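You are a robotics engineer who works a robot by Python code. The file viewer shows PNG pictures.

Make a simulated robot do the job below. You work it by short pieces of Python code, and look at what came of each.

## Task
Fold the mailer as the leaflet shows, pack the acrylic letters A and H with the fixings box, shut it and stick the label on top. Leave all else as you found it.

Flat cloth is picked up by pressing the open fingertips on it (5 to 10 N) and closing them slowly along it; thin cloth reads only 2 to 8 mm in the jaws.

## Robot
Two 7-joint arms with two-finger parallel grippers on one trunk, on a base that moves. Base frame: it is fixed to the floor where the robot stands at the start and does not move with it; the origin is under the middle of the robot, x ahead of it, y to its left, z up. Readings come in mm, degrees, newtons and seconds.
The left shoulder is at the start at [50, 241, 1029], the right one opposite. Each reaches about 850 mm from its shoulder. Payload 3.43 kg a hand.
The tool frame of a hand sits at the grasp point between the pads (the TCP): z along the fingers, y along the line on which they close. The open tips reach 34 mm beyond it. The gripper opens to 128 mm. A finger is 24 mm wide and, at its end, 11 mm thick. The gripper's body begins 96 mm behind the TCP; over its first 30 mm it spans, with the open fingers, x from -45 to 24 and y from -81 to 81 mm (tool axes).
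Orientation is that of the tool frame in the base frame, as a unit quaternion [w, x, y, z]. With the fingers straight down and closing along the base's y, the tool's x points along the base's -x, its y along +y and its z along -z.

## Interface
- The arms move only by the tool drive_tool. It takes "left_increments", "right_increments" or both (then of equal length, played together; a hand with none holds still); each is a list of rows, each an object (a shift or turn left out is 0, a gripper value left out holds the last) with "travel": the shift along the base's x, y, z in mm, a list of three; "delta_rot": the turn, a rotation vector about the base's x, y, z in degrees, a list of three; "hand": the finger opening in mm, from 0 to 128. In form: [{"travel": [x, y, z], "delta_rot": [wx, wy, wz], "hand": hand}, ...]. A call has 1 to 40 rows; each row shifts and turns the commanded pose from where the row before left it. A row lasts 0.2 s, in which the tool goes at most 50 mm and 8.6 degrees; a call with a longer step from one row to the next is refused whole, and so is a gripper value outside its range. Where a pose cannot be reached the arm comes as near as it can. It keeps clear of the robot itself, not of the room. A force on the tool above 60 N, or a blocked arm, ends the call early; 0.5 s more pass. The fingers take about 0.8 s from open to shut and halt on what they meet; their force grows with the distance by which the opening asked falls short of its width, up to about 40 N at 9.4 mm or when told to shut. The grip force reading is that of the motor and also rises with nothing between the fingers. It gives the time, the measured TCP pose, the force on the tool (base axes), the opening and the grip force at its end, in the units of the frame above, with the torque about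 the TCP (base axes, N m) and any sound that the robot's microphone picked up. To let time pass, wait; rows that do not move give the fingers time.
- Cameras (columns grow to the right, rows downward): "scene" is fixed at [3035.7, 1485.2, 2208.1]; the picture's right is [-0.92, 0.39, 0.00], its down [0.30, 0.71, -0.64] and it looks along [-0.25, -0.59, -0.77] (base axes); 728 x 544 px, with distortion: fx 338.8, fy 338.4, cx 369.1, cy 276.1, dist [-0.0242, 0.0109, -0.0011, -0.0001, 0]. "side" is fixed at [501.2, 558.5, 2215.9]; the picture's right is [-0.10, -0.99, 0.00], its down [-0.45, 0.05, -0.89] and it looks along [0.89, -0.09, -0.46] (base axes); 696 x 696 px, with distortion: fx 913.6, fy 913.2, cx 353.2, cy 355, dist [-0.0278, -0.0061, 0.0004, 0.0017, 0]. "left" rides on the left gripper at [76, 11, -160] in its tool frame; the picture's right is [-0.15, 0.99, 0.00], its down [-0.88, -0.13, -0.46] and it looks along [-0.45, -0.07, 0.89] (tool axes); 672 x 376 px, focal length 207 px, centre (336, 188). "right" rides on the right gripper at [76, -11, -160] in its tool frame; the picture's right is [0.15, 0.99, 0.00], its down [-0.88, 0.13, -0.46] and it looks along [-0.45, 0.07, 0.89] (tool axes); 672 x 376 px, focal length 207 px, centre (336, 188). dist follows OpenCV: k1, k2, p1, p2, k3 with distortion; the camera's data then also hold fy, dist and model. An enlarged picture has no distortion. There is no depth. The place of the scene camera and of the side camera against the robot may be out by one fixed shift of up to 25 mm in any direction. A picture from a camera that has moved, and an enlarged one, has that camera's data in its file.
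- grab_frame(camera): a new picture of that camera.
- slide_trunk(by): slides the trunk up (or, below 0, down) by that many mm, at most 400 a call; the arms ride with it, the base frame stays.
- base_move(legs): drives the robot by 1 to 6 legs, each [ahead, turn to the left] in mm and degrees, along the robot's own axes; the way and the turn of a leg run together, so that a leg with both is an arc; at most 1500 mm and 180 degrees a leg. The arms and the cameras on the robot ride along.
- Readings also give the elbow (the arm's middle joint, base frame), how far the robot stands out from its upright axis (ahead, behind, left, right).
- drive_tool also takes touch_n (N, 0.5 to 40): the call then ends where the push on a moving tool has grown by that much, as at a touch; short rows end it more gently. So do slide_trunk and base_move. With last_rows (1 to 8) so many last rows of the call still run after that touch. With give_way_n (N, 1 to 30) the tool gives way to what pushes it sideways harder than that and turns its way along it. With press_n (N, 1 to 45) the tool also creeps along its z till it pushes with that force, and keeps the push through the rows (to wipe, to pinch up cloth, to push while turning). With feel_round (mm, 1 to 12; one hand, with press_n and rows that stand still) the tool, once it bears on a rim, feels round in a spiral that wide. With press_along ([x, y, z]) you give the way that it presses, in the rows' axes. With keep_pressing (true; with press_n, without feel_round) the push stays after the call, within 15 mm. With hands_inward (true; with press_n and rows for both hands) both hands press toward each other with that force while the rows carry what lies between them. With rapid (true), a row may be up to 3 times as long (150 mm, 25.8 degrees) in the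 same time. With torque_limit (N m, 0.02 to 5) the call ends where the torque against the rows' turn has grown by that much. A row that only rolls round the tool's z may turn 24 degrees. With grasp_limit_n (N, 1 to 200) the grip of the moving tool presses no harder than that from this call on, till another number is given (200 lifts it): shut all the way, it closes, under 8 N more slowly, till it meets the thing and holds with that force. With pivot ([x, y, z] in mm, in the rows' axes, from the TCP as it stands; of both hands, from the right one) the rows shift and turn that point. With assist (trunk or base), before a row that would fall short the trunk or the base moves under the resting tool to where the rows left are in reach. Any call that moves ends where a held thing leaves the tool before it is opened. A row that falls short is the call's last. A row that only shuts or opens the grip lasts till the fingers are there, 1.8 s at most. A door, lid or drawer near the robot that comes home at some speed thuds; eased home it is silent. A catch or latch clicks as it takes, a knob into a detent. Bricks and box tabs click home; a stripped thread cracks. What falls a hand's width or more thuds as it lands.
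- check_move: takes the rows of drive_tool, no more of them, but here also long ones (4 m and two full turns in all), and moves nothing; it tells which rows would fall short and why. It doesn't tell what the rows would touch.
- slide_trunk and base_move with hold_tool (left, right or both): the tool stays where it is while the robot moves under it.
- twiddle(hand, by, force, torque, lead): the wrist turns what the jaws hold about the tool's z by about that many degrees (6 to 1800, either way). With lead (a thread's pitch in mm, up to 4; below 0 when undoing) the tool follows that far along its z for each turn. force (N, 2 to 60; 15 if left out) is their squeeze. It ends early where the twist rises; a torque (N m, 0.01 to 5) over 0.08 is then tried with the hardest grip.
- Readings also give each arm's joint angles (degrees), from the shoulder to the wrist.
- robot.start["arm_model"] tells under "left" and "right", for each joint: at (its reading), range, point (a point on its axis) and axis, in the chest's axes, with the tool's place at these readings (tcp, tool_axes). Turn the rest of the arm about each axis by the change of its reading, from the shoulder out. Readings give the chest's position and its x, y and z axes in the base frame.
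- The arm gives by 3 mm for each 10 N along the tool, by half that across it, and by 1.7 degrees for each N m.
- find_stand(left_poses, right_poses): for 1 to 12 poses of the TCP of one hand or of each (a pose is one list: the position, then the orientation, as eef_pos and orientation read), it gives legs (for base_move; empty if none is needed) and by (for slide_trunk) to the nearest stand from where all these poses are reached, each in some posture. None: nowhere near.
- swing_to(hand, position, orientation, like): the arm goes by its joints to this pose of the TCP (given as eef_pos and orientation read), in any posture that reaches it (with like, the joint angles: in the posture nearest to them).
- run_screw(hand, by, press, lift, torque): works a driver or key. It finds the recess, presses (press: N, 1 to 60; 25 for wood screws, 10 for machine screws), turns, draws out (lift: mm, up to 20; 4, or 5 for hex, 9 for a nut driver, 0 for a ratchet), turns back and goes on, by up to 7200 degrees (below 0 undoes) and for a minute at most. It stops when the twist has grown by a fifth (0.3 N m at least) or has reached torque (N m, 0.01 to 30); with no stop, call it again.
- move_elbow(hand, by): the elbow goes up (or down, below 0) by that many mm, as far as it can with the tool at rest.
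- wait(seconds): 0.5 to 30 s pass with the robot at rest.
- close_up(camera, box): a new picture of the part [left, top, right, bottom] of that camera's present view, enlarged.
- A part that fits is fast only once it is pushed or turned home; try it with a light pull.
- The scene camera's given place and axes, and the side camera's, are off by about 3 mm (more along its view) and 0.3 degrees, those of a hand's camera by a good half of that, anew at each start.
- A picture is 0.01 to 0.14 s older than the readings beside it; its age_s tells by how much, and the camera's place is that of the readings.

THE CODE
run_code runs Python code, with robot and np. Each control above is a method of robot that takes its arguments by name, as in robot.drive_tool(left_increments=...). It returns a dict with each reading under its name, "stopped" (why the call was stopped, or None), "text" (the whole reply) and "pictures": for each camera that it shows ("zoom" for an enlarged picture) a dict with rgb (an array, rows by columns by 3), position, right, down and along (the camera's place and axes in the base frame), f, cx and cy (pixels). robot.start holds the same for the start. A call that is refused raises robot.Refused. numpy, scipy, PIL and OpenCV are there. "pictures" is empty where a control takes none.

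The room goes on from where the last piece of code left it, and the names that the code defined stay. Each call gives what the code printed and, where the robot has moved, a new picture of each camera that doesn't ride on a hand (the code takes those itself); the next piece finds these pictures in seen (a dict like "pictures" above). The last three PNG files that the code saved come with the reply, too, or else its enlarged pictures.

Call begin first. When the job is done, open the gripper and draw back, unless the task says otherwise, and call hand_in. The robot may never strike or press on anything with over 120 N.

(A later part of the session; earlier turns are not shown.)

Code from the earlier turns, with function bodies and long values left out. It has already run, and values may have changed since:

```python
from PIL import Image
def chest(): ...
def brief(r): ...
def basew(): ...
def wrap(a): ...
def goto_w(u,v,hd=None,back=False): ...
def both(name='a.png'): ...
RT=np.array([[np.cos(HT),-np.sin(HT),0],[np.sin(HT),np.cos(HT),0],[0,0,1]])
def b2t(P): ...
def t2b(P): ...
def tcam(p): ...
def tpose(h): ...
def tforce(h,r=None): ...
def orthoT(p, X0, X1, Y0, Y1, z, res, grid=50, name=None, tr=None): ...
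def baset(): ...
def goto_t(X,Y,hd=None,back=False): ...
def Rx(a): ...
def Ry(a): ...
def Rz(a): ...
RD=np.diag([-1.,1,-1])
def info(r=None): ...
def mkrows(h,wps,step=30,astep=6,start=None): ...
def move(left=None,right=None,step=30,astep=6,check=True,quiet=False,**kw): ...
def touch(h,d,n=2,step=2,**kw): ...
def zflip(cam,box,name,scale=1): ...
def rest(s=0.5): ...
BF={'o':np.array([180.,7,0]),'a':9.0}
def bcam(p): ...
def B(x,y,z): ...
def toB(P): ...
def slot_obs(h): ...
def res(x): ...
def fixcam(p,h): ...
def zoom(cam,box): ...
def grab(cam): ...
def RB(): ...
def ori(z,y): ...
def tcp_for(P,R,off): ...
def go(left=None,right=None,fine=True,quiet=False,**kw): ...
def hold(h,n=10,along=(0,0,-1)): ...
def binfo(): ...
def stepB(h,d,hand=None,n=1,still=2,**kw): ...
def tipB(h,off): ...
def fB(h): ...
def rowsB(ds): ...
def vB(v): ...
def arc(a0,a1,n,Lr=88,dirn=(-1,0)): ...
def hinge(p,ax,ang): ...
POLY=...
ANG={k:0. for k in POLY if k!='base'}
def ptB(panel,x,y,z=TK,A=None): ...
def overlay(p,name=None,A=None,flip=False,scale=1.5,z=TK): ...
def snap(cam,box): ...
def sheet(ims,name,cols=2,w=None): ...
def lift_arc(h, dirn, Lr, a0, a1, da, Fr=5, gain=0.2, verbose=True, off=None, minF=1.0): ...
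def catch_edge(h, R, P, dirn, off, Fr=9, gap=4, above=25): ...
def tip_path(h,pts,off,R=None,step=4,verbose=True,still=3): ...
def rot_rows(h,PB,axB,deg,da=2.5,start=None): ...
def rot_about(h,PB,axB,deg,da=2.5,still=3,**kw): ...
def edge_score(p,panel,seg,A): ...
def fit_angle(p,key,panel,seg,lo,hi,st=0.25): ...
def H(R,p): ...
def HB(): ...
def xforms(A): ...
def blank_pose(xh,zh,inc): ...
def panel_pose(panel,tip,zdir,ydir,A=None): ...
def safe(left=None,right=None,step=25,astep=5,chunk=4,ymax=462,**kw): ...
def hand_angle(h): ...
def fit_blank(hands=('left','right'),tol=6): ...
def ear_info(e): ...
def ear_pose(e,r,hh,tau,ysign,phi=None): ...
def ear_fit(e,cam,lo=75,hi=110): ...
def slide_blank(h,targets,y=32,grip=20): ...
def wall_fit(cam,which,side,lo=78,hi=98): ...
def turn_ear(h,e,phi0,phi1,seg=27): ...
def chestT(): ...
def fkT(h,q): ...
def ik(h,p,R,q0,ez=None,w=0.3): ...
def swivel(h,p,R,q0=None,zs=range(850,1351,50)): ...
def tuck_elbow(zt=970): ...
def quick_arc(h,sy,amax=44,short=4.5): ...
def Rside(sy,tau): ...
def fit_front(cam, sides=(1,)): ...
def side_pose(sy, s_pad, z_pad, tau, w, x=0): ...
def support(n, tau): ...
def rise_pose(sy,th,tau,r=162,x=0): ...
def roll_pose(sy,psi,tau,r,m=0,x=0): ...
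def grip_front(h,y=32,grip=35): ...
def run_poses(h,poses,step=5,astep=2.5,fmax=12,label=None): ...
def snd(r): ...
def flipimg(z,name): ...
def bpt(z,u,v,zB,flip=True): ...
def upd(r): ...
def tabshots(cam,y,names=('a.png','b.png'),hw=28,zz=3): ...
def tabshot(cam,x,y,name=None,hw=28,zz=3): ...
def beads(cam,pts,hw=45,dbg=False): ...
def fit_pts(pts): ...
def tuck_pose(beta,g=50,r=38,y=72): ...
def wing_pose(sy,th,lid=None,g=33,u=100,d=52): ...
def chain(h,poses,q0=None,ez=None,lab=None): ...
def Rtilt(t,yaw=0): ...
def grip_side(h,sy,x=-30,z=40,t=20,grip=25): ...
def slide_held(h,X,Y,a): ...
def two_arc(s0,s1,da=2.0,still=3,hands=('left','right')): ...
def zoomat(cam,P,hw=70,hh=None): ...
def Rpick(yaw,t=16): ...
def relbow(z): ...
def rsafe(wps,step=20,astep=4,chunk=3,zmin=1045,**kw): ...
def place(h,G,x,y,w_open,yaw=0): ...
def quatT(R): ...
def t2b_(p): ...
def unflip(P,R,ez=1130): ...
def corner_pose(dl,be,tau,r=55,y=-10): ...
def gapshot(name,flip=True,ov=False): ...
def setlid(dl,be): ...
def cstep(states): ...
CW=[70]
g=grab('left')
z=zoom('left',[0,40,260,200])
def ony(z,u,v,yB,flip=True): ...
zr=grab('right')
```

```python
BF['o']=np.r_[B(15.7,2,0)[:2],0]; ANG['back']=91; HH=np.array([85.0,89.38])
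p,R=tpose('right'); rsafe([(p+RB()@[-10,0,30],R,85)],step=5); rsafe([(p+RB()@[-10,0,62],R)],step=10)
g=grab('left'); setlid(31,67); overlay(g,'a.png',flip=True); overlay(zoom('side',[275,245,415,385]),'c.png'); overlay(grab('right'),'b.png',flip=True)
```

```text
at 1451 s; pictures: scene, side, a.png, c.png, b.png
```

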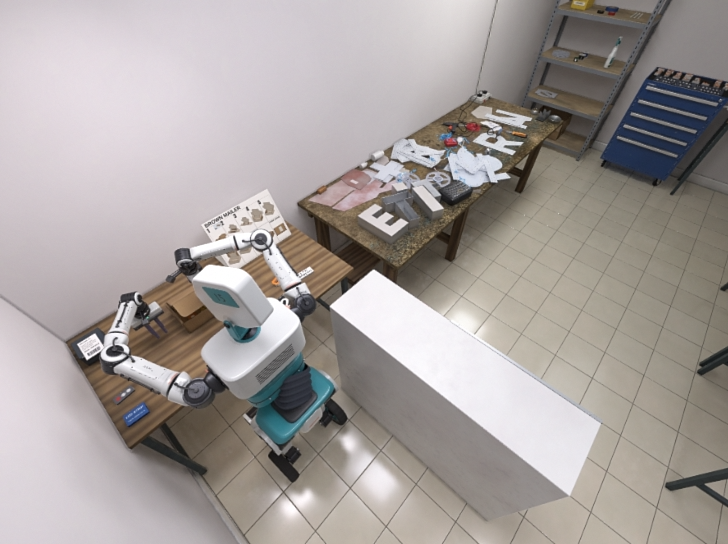

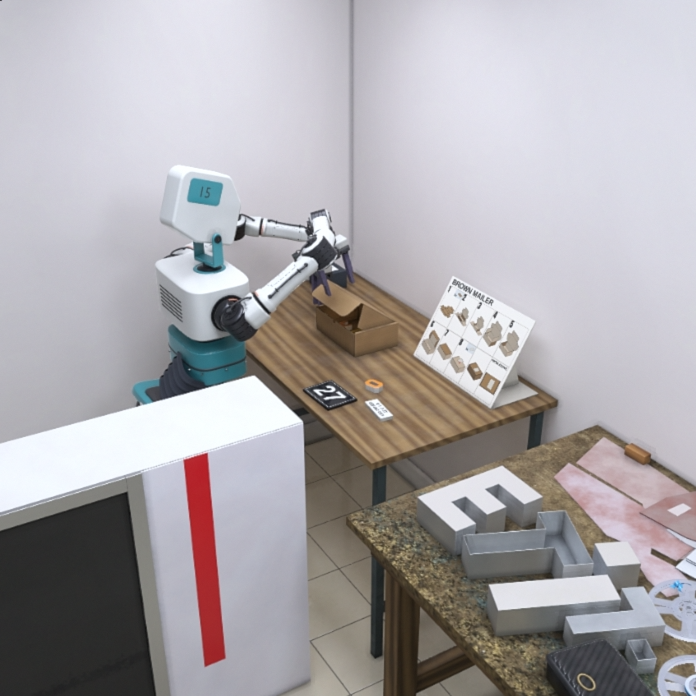

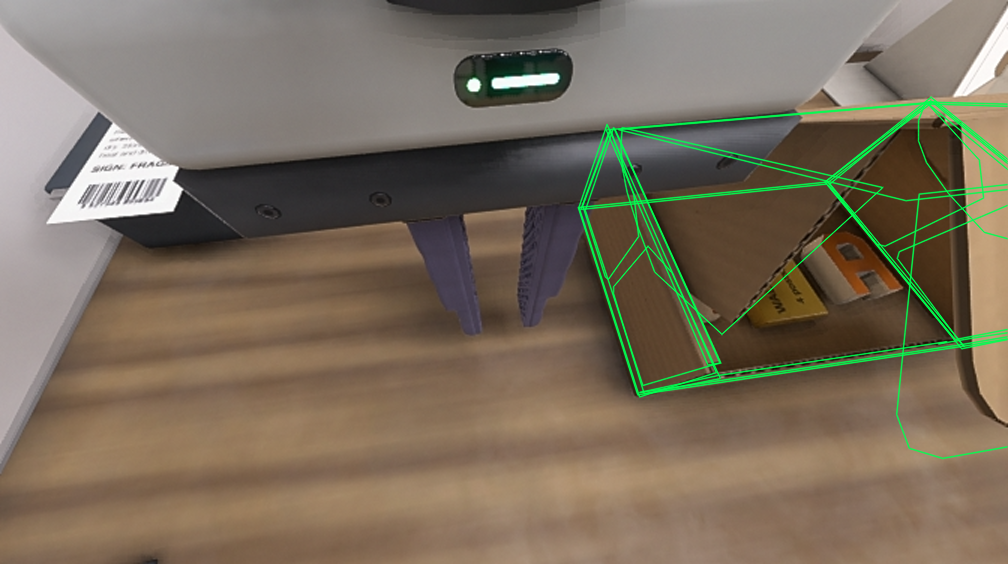

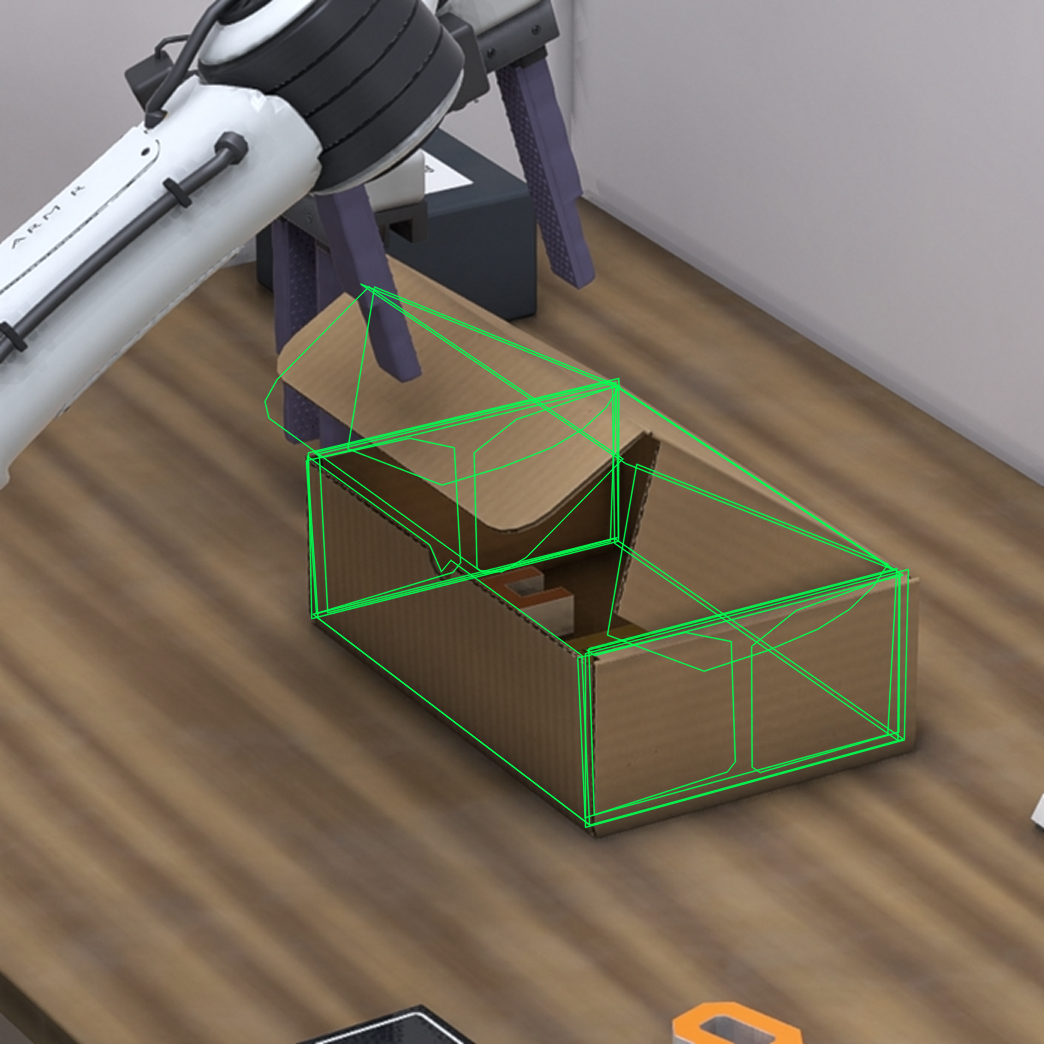

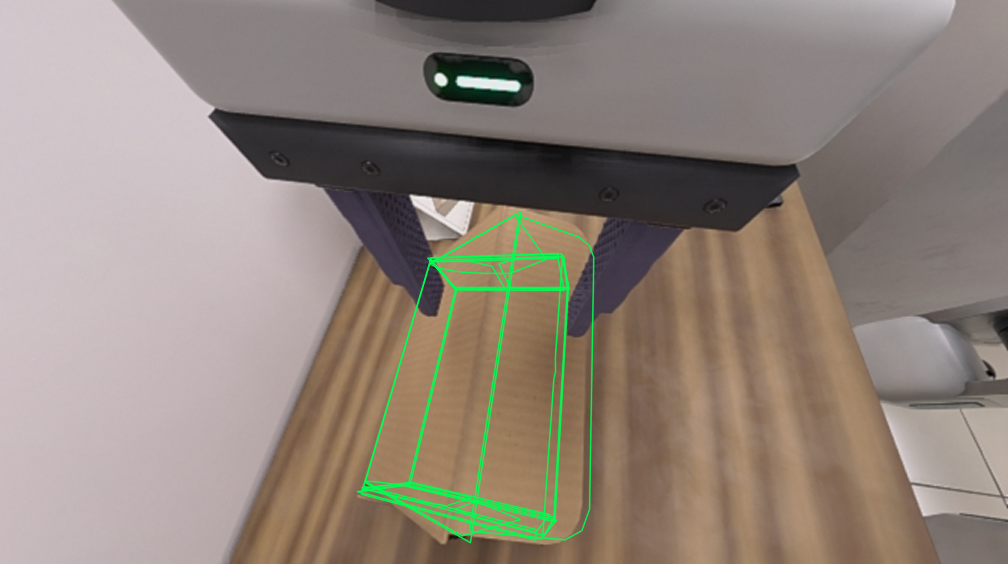

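```python
setlid(38,66)
def lidpress_pose(dl,u=42,tau=15,y=-5):
    d,t_=np.radians([dl,tau]); Q=HH+u*np.array([-np.cos(d),np.sin(d)])+1.4*np.array([np.sin(d),np.cos(d)])
    M=Q+9.5*np.array([np.cos(t_),np.sin(t_)]); R=RB()@Ry(-tau)@Rz(-90)@RD
    return tcp_for(B(M[0],y,M[1]),R,[0,0,34]),R
def push_pose(dl,be,r=50,tau=50,y=0):
    d,f,t_=np.radians([dl,180-dl+be,tau]); C=HH+170.5*np.array([-np.cos(d),np.sin(d)])
    t=np.array([np.cos(f),np.sin(f)]); nt=np.array([np.sin(f),-np.cos(f)]); c=np.array([np.cos(t_),np.sin(t_)])
    P1=C+r*t+1.4*nt; k=9.5*abs(c@nt); M=P1+k*nt; R=RB()@Ry(-tau)@Rz(-90)@RD
    return tcp_for(B(M[0],y,M[1]),R,[0,0,34]),R
pq,Rq=lidpress_pose(38)
p,R=tpose('right'); rsafe([(p+[15,0,18],R,0),(pq+[0,0,75],Rq),(pq+[0,0,12],Rq)],step=15)
go(right=[(pq+[0,0,8],Rq)],step=5,quiet=True)
r=touch('right',[0,0,-16],n=1.5,step=1.0); print(((tpose('right')[0]-pq)@RB()).round(1))
pp,Rp=push_pose(38,66); print(toB(pp)); 
chain('left',[push_pose(*s) for s in[(38,66),(36,90),(32,104),(22,102)]],ez=1150)
overlay(grab('left'),'a.png',flip=True); overlay(zoom('side',[275,245,415,385]),'c.png')
```

```text
>> stopped in row 10 (right hand) : the force on the tool changed by as much as was asked; the commanded pose now lies on the row's line, as far along as the tool got
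t=1463.0 stop=stopped in row 10 (right hand): the force on the tool changed by as much as was asked; the commanded pose now lies on the row's line, as far along as the tool got
 left: tcp=[351.4 202.3 858.7] z=[ 0. -0. -1.] y=[-0.01  1.   -0.  ] F=[-0.1  0.4  0.3] w=25.8 ff=0.0 el=[  87.  343. 1137.] q=[106, 25, -115, 65, 111, -80, 33]
 right: tcp=[434.3 -26.6 930.9] z=[ 0.26  0.   -0.97] y=[0.97 0.   0.26] F=[ 1.  -0.6 -0.4] w=0.1 ff=16.3 el=[ 130. -201. 1144.] q=[106, -6, -111, 34, -72, 80, -50]
[ 1.5 -0.7 -0.4]
[-121.88   -0.    197.11]
   l 0 e 0.0 wrist [  77.  -22. 1129.] el [ 108.  276. 1150.] q [106.  12. -92. 115.  56. -94.  10.]
   l 1 e 0.0 wrist [  89.  -22. 1104.] el [ 108.  274. 1150.] q [106.  12. -97. 114.  54. -90.  12.]
   l 2 e 0.0 wrist [  93.  -22. 1087.] el [ 109.  271. 1150.] q [ 106.   11. -101.  113.   53.  -87.   14.]
   l 3 e 0.0 wrist [  85.  -22. 1058.] el [ 110.  263. 1150.] q [ 107.   10. -106.  115.   51.  -85.   20.]
at 1463 s; pictures: scene, side, a.png, c.png
```

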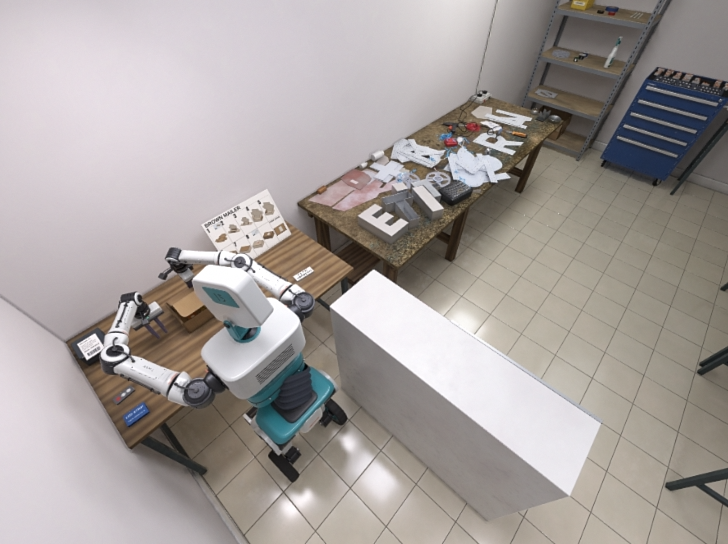

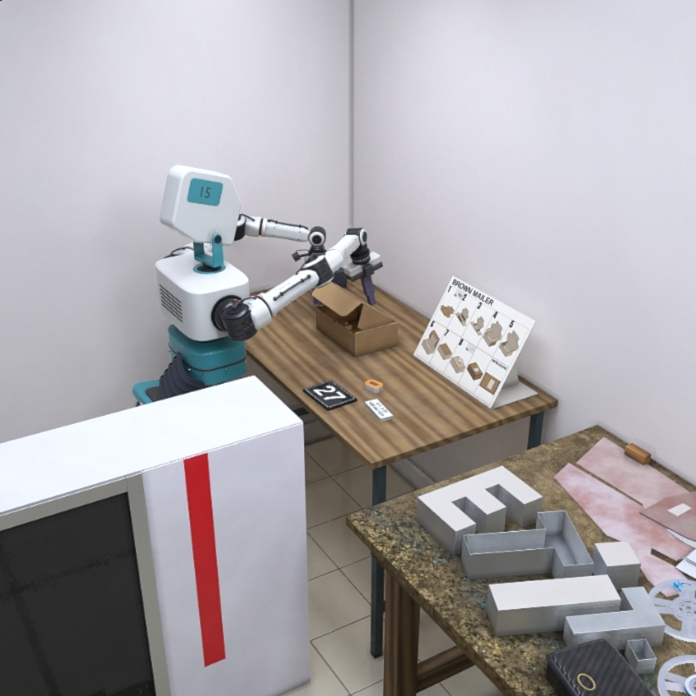

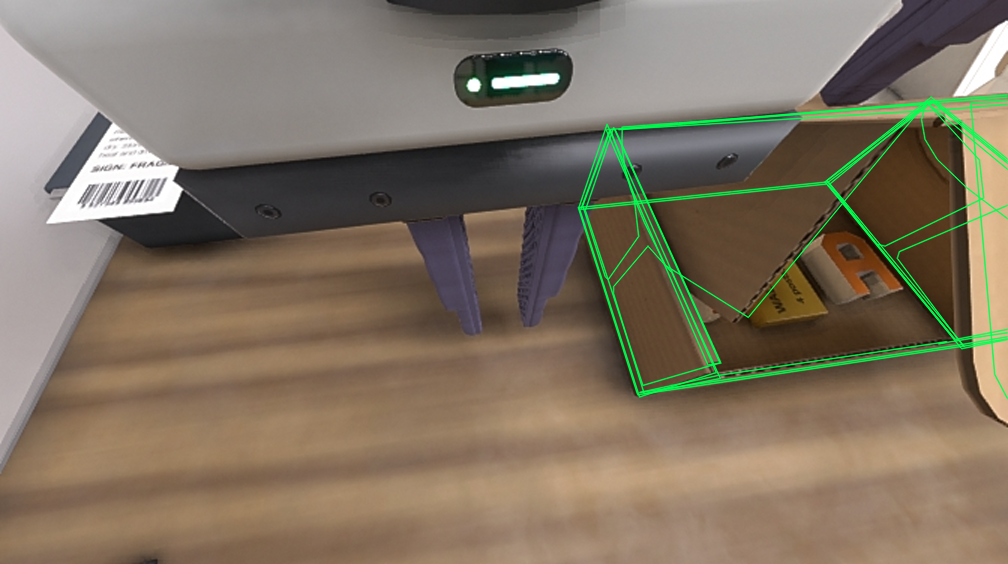

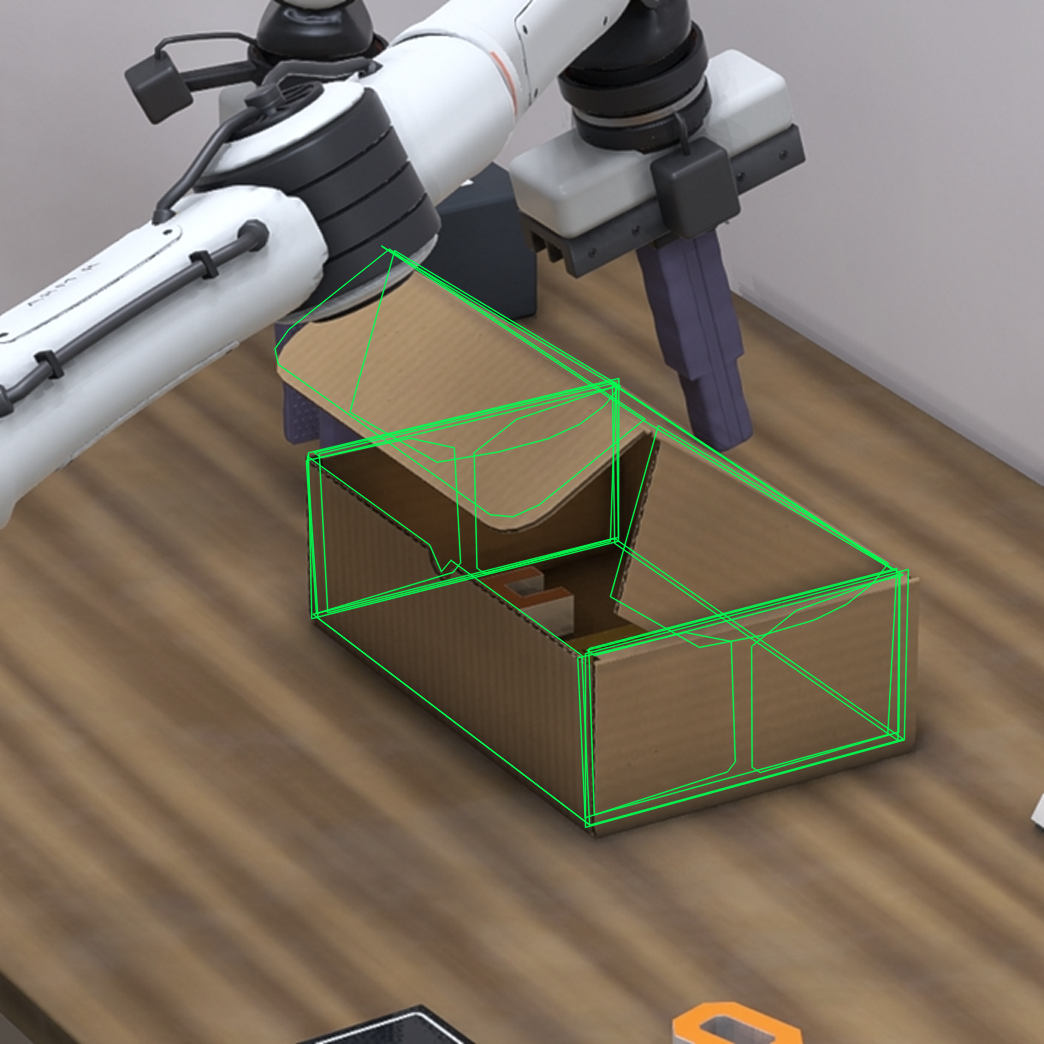

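```python
YP=8
pp,Rp=push_pose(37,66,y=YP)
safe(left=[(tcp_for(B(-60,225,150),RB()@Ry(-20)@Rz(-30)@RD,[0,0,34]),RB()@Ry(-20)@Rz(-30)@RD,0),(pp+RB()@[-10,150,30],Rp),(pp+RB()@[-10,0,25],Rp)],chunk=3); info()
def pstep(states,right=False):
    for s in states:
        dl,be=s[:2]; rr=s[2] if len(s)>2 else 50
        p,R=push_pose(dl,be,rr,y=YP); a={'left_increments':mkrows('left',[(p,R)],2.5,1.2)}
        if right:
            n=len(a['left_increments']); d=lidpress_pose(dl)[0]-lidpress_pose(DLR[0])[0]; DLR[0]=dl
            a['right_increments']=[{'travel':[float(x) for x in RT@d/n]} for i in range(n)]
        for k in a: a[k]=a[k]+[{'travel':[0,0,0]}]*3
        r=upd(robot.drive_tool(**a)); setlid(dl,be)
        print(s,'err',((tpose('left')[0]-p)@RB()).round(1),'Fl',fB('left').round(1),'Fr',fB('right').round(1),'r err',((tpose('right')[0]-lidpress_pose(DLR[0])[0])@RB()).round(1),r['stopped'] or '')
        if r['stopped'] or np.linalg.norm(fB('left'))>12 or np.linalg.norm(fB('right'))>20: return False
    return True
DLR=[37.5]
pstep([(37,66),(36.5,76),(36,85)]); pstep([(35,93)],right=True)
overlay(grab('left'),'a.png',flip=True); overlay(zoom('side',[275,245,415,385]),'c.png')
```

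```text
t=1474.3 stop=None
 left: tcp=[ 244.4  -13.6 1001.4] z=[ 0.77  0.   -0.64] y=[0.64 0.   0.77] F=[ 0.2 -0.1 -1.2] w=0.1 ff=31.4 el=[  54.  264. 1259.] q=[130, 11, -107, 117, 72, -77, 19]
 right: tcp=[434.3 -26.6 931. ] z=[ 0.26  0.   -0.97] y=[0.97 0.   0.26] F=[-0.3  0.   0.9] w=0.1 ff=15.5 el=[ 128. -204. 1141.] q=[106, -6, -111, 34, -72, 80, -50]
(37, 66) err [-0.6  0.4 -1.4] Fl [-0.4  0.4 -0.1] Fr [0.8 0.5 0.7] r err [ 1.7 -0.7  0. ] 
(36.5, 76) err [ 1.2 -0.6 -0.2] Fl [-0.8  0.2  0.9] Fr [0.1 0.3 0.3] r err [ 1.6 -0.7 -0.1] 
(36, 85) err [ 0.1 -0.5  0.8] Fl [-1.4 -0.6  0.9] Fr [-0.5 -0.4  0.2] r err [ 1.6 -0.8 -0.2] 
(35, 93) err [-0.7  1.  -0.7] Fl [-2.   0.2  1.1] Fr [2.  0.3 1.8] r err [-0.5 -1.3  2.5]
at 1482 s; pictures: scene, side, a.png, c.png
```

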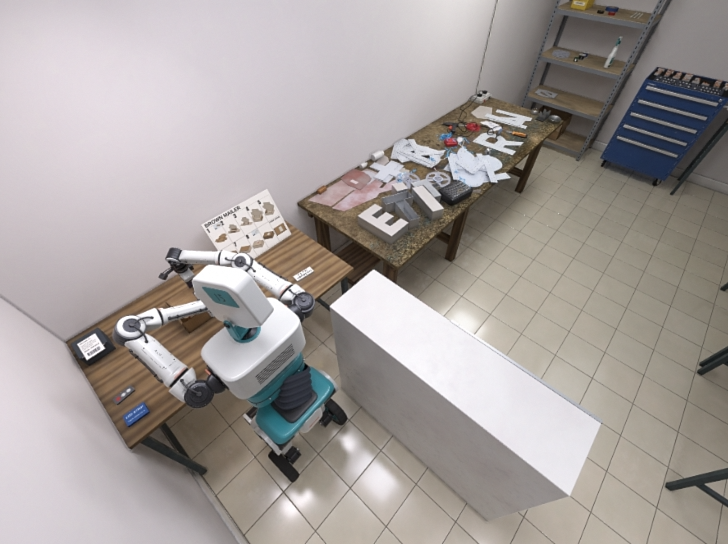

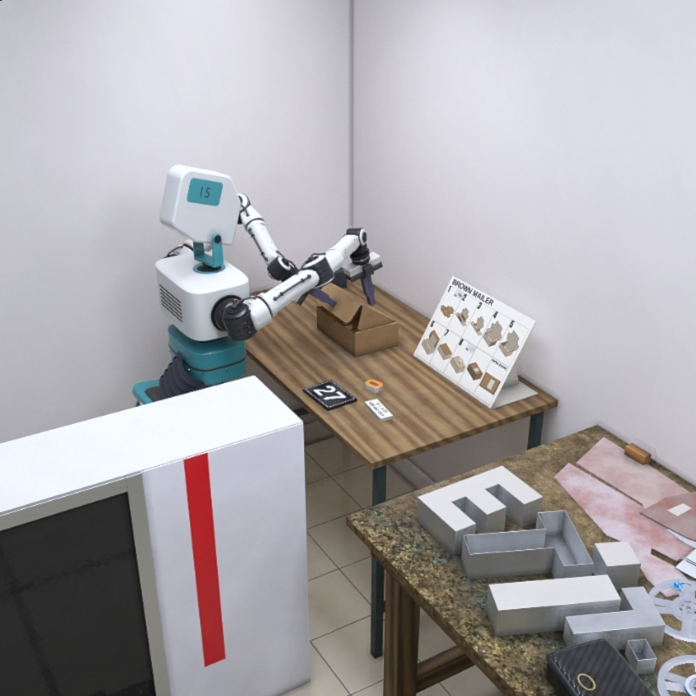

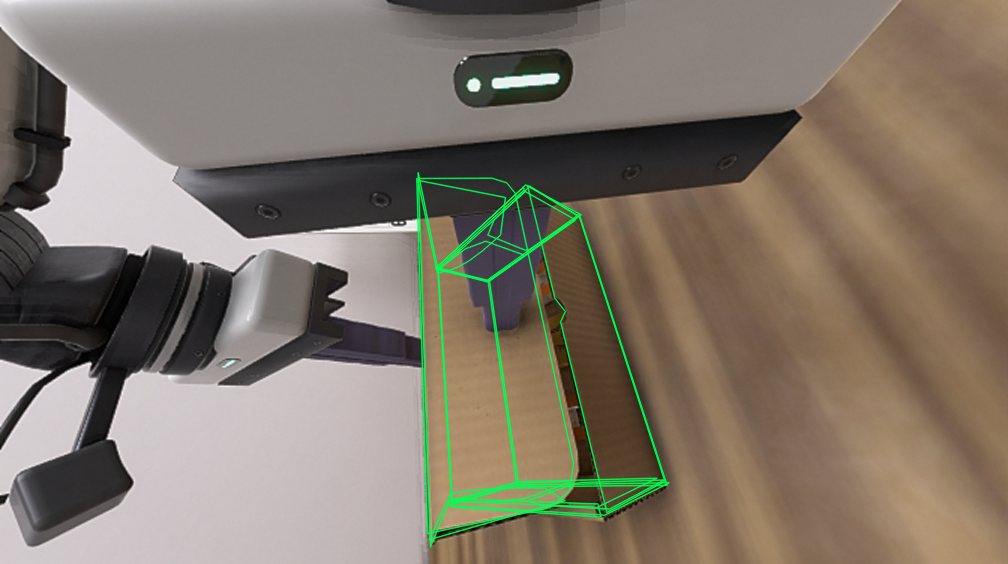

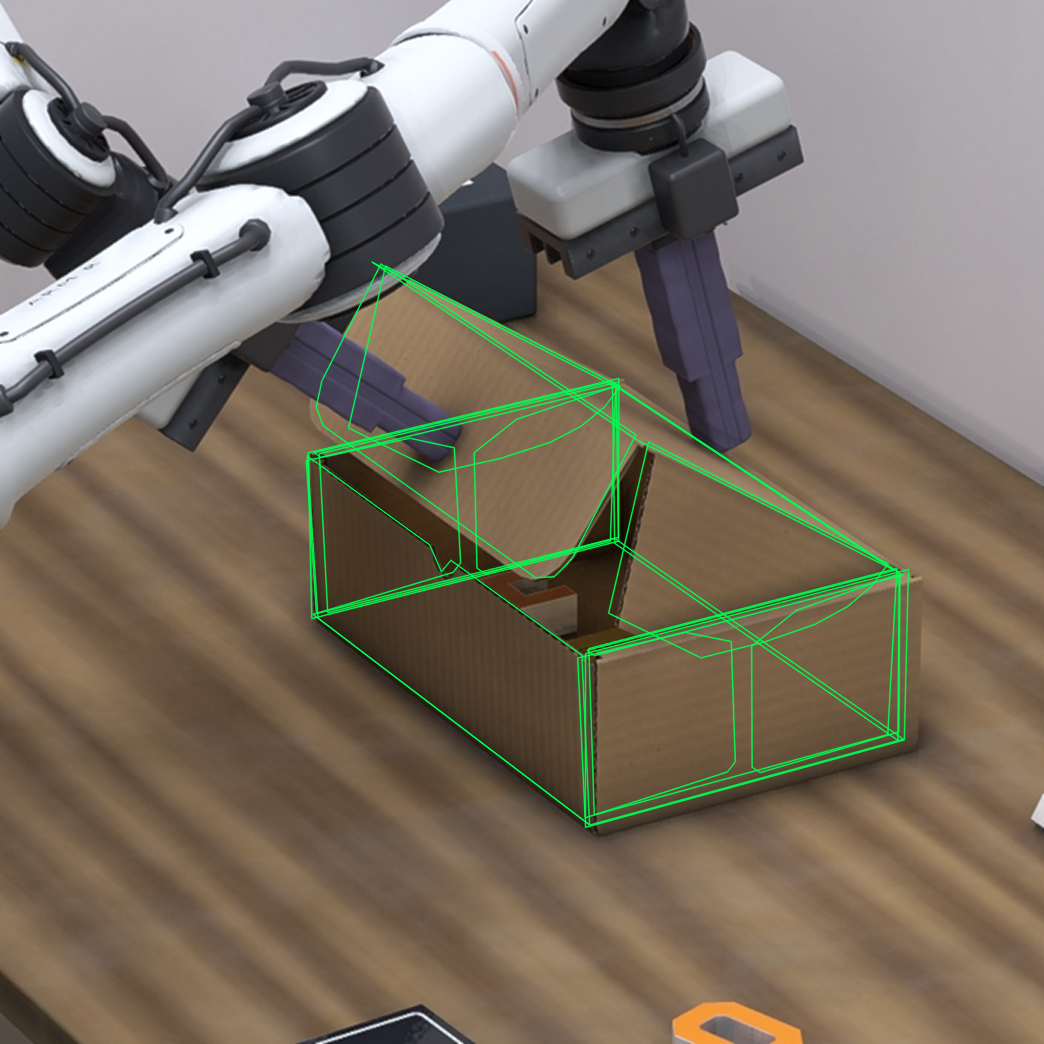

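```python
pstep([(34,100),(32.5,106),(30.5,108)],right=True)
z=zoom('left',[190,0,410,200]); overlay(z,'a.png',flip=True); flipimg(zoom('left',[220,10,340,110]),'b.png'); overlay(zoom('side',[305,280,385,360]),'c.png')
```

```text
(34, 100) err [-2.   0.8  1.1] Fl [-3.8  0.8  2.1] Fr [ 2.8 -1.6  2.2] r err [-0.  -0.2  2. ] 
(32.5, 106) err [ 0.6 -0.2  0.2] Fl [-3.8  1.   1.9] Fr [ 3.6 -0.5  3.6] r err [-0.  -1.3  2.2] 
(30.5, 108) err [ 0.4 -1.5 -0.9] Fl [-3.5  0.3  1.8] Fr [ 1.6 -0.3  3.7] r err [-0.5 -1.8  3.1]
at 1486 s; pictures: scene, side, a.png, b.png, c.png
```

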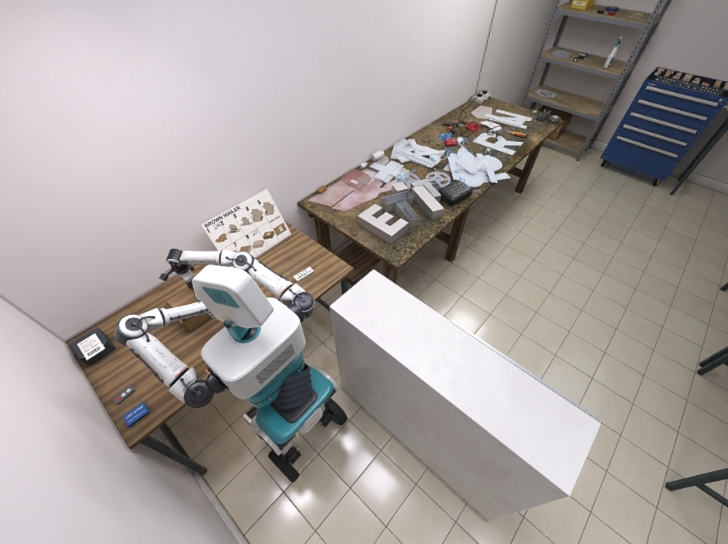

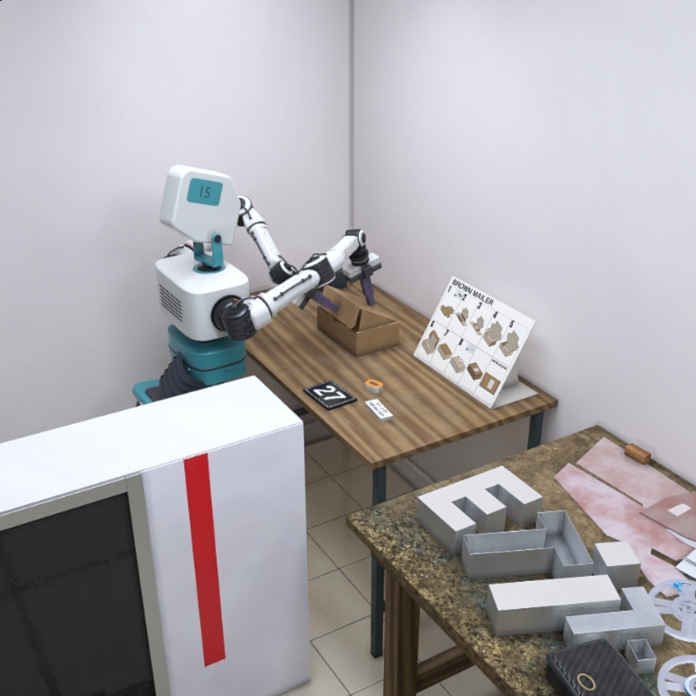

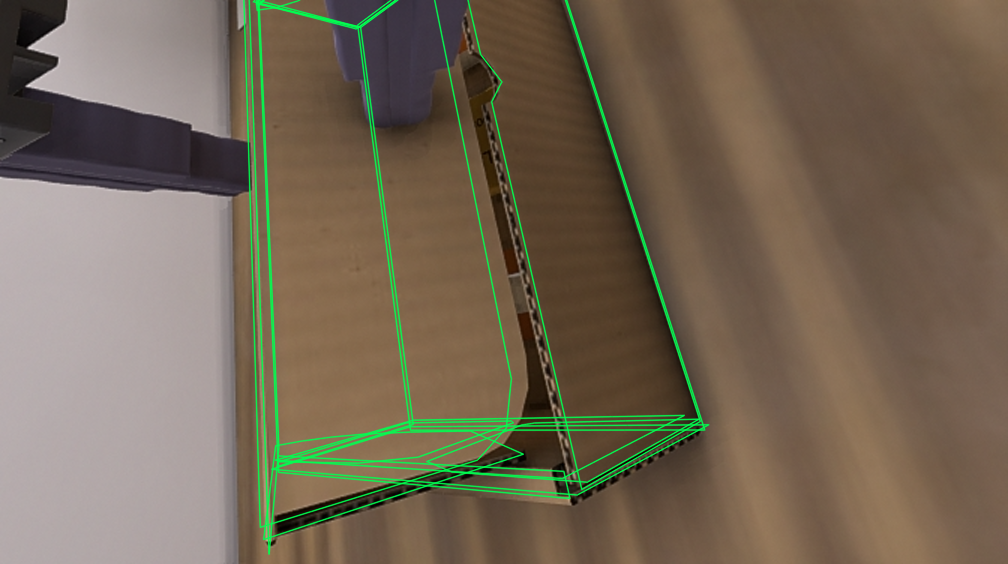

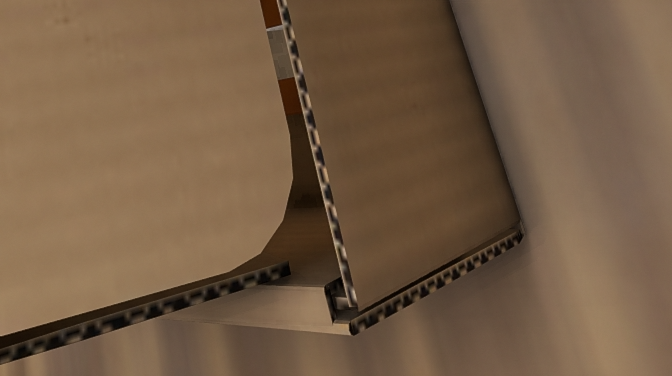

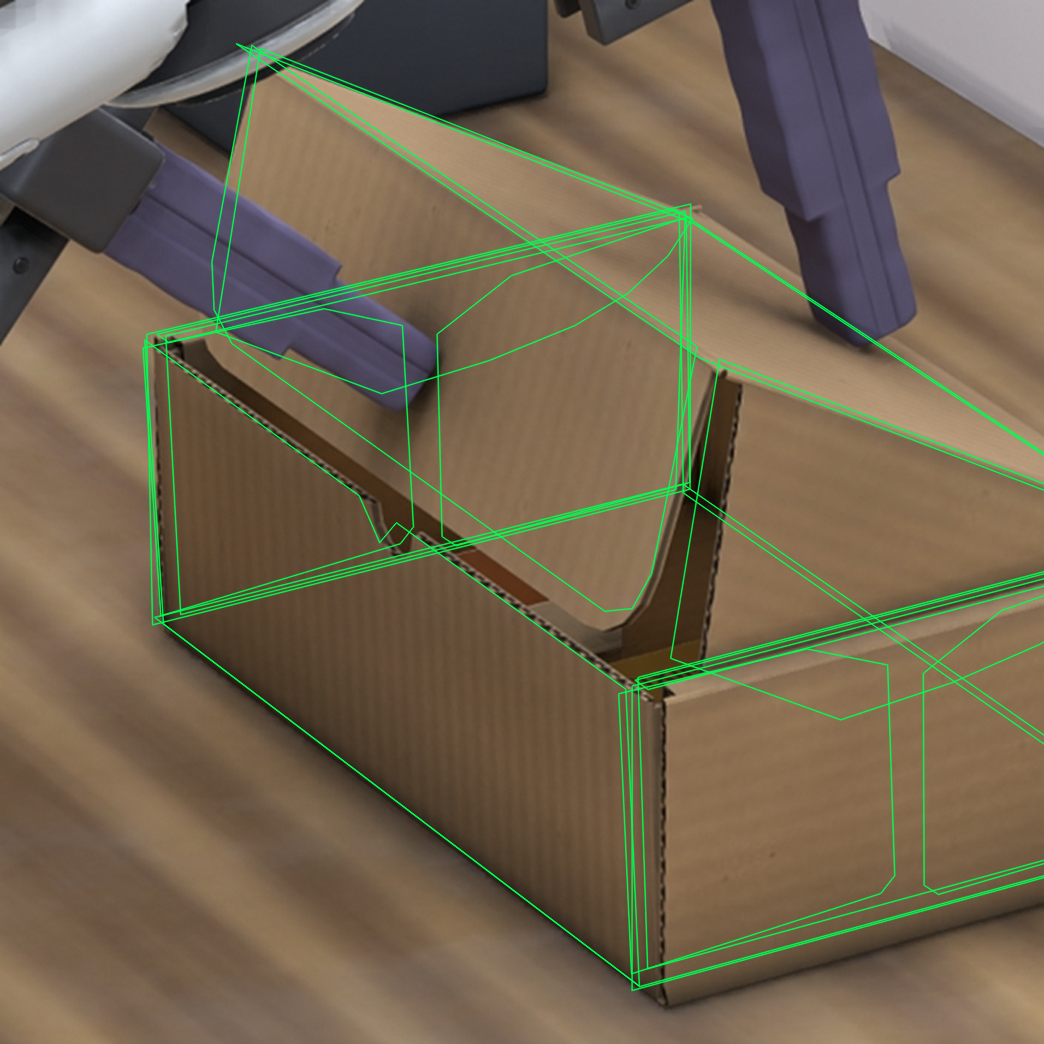

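```python
def rayB(z,u,v,flip=True):
    h,w=np.asarray(z['rgb']).shape[:2]
    if flip: u,v=w-1-u,h-1-v
    tc=tcam(z); d=tc['along']+tc['right']*(u-tc['cx'])/tc['f']+tc['down']*(v-tc['cy'])/tc['f']
    return toB(tc['position']),d@RB()
def oncirc(z,u,v,C,rad):
    o,d=rayB(z,u,v); o2=o[[0,2]]-C; d2=d[[0,2]]; ts=np.roots([d2@d2,2*o2@d2,o2@o2-rad**2]); return [(o+t*d).round(1) for t in np.sort(ts.real)]
print('cam',rayB(z,0,0)[0].round())
print('wall top inner',bpt(z,526/1.5,295/1.5,89.4).round(1),bpt(z,567/1.5,478/1.5,89.4).round(1),'foot',bpt(z,703/1.5,428/1.5,1.4).round(1))
print('crease',oncirc(z,268/1.5,535/1.5,HH+[2.5,0],171))
C=oncirc(z,268/1.5,535/1.5,HH+[2.5,0],171)[0][[0,2]]
print('tip',oncirc(z,513/1.5,300/1.5,C,80.5),oncirc(z,497/1.5,220/1.5,C,80.5)); binfo()
```

```text
cam [-220.   82.  260.]
wall top inner [-85.2  77.5  89.4] [-85.1 127.2  89.4] foot [-85.5 131.9   1.4]
crease [array([-61.2, 119.5, 173.8]), array([239.6, 191. ,  11.3])]
tip [array([-141.1,   79.8,  164.3]), array([-85.7,  78.4,  97.1])] [array([-141.1,   65.1,  163.8]), array([-86.4,  53.4,  97.3])]
  B left tcp [-104.     6.5  149.3] tip [-77.9   6.5 127.5] F [-3.5  0.3  1.8] w 0.1
  B right tcp [ 49.4  -6.8 150.3] tip [ 58.4  -6.7 117.5] F [ 1.6 -0.3  3.7] w 0.1
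at 1486 s; pictures: none, as the robot has not moved
```

```python
stepB('left',[4,0,0],n=3,still=3); binfo()
z=zoom('left',[190,0,410,200]); Image.fromarray(np.asarray(z['rgb']).astype(np.uint8)[::-1,::-1]).resize((1008,564),Image.BICUBIC).save('a.png')
save_=zoom('side',[305,280,385,360]); Image.fromarray(np.asarray(save_['rgb']).astype(np.uint8)).save('c.png')
```

```text
B left tcp [-99.8   6.6 149.6] tip [-73.9   6.8 127.6] F [-3.9 -1.   0.3] w 0.1
  B right tcp [ 49.5  -6.9 150.4] tip [ 58.5  -6.7 117.6] F [2.  0.8 3.4] w 0.1
at 1488 s; pictures: scene, side, a.png, c.png
```

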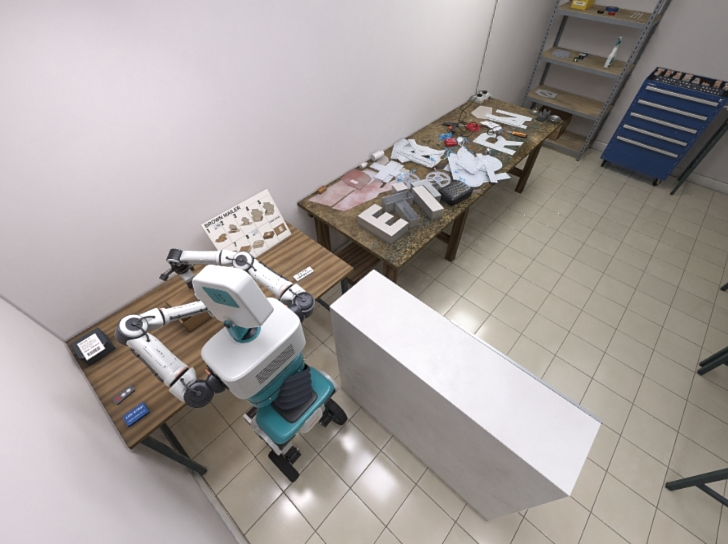

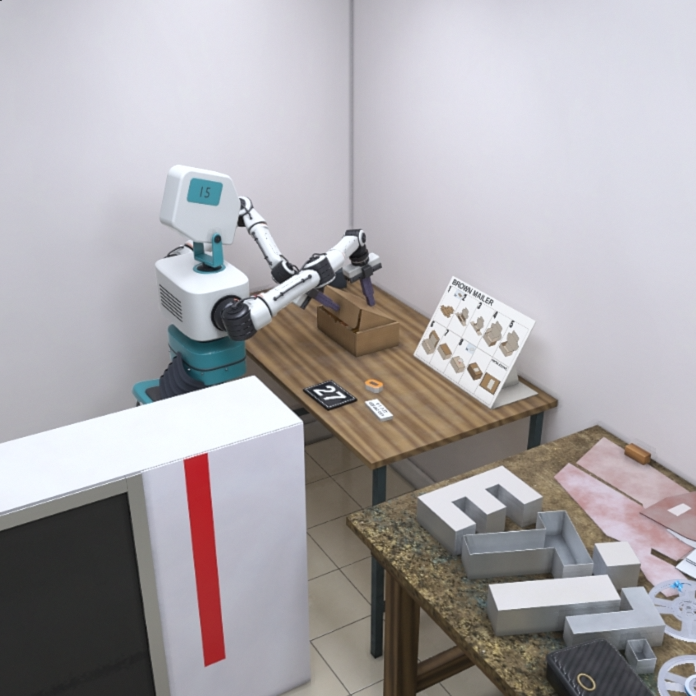

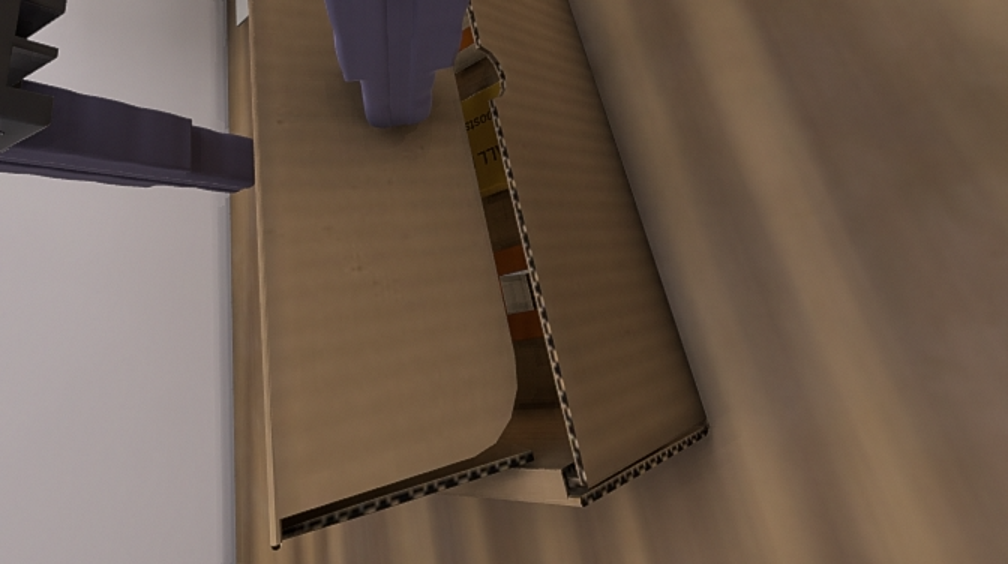

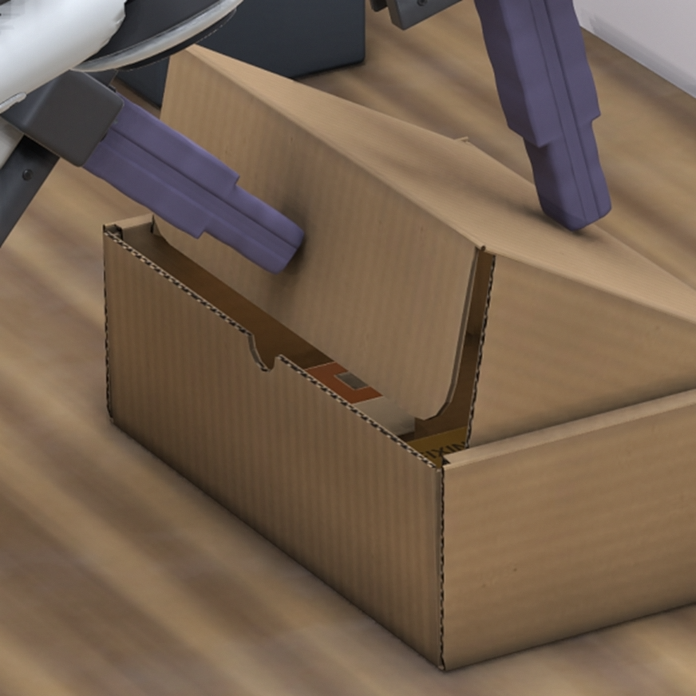

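```python
def both_step(dl_,dr_,n=5):
    r=upd(robot.drive_tool(left_increments=[{'travel':[float(x) for x in RT@RB()@np.array(dl_,float)/n]}]*n+[{'travel':[0,0,0]}]*3,right_increments=[{'travel':[float(x) for x in RT@RB()@np.array(dr_,float)/n]}]*n+[{'travel':[0,0,0]}]*3)); binfo(); return r
both_step([-3.5,0,-11],[-1.5,0,-3.8])
z=zoom('left',[190,0,410,200]); Image.fromarray(np.asarray(z['rgb']).astype(np.uint8)[::-1,::-1]).resize((1008,564),Image.BICUBIC).save('a.png')
save_=zoom('side',[305,280,385,360]); Image.fromarray(np.asarray(save_['rgb']).astype(np.uint8)).save('c.png')
```

```text
B left tcp [-103.7    7.1  138.2] tip [-77.7   7.3 116.3] F [-3.2  0.5  1.3] w 0.1
  B right tcp [ 48.3  -6.1 147.1] tip [ 57.4  -6.  114.3] F [ 2.8 -0.8  3.1] w 0.1
at 1489 s; pictures: scene, side, a.png, c.png
```

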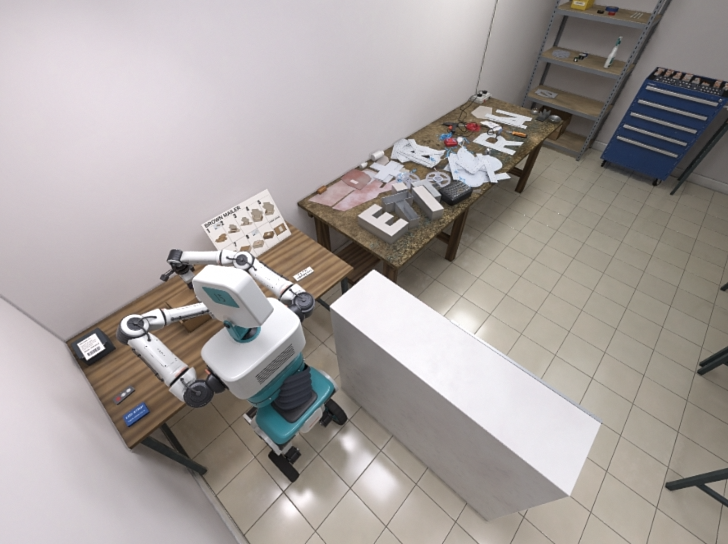

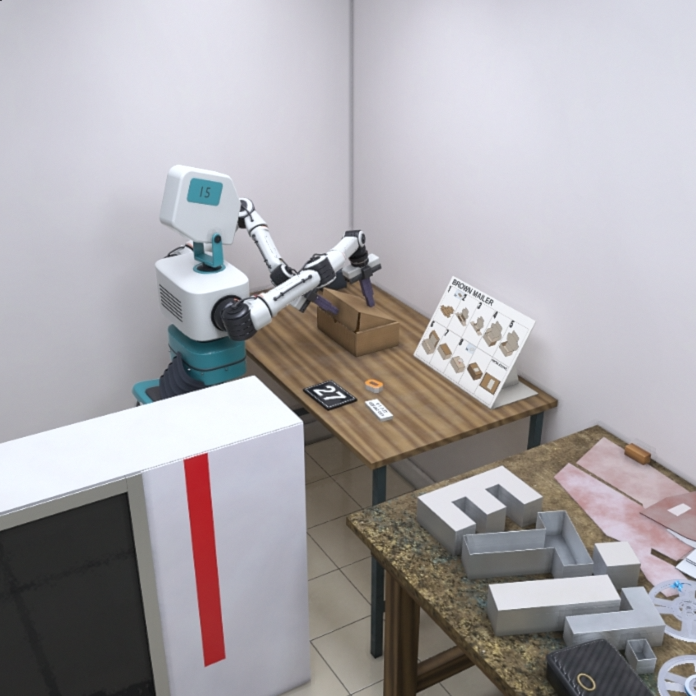

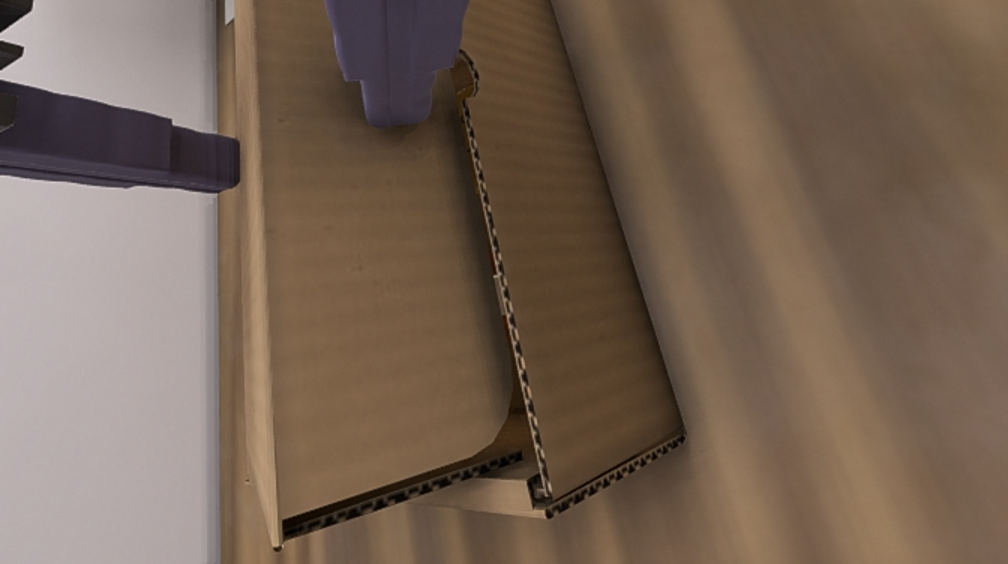

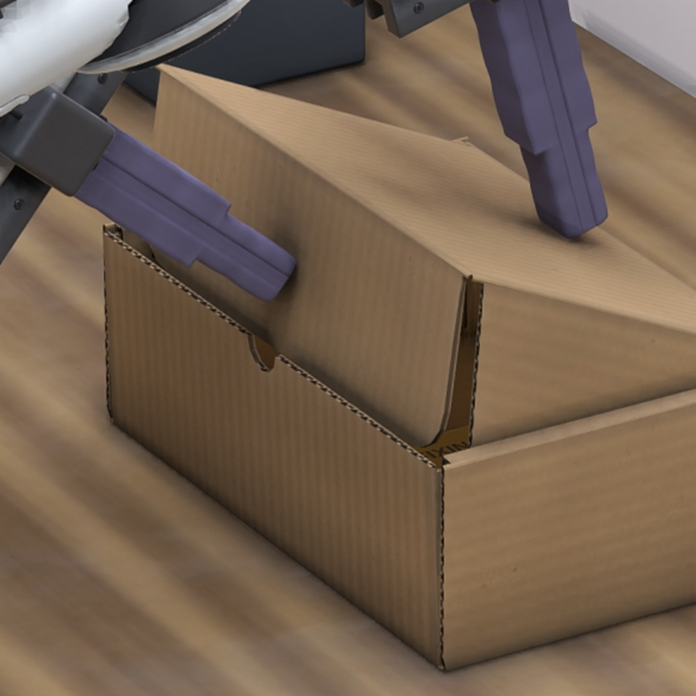

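```python
both_step([-4,0,-10],[-1,0,-4])
both_step([-3.5,0,-2],[-1,0,-3.5])
z=zoom('left',[190,0,410,200]); Image.fromarray(np.asarray(z['rgb']).astype(np.uint8)[::-1,::-1]).resize((1008,564),Image.BICUBIC).save('a.png')
save_=zoom('side',[305,280,385,360]); Image.fromarray(np.asarray(save_['rgb']).astype(np.uint8)).save('c.png')
```

```text
B left tcp [-108.4    7.4  127.8] tip [-82.4   7.6 105.8] F [-3.4 -0.   0.5] w 0.1
  B right tcp [ 48.4  -5.3 142.8] tip [ 57.3  -5.2 110. ] F [-0.4 -0.3  6.2] w 0.1
  B left tcp [-108.9    6.7  127.4] tip [-83.    6.9 105.4] F [-3.1  0.2 -1.3] w 0.1
  B right tcp [ 46.8  -6.3 141.9] tip [ 56.   -6.3 109.2] F [ 2.4 -2.2 11. ] w 0.1
at 1493 s; pictures: scene, side, a.png, c.png
```

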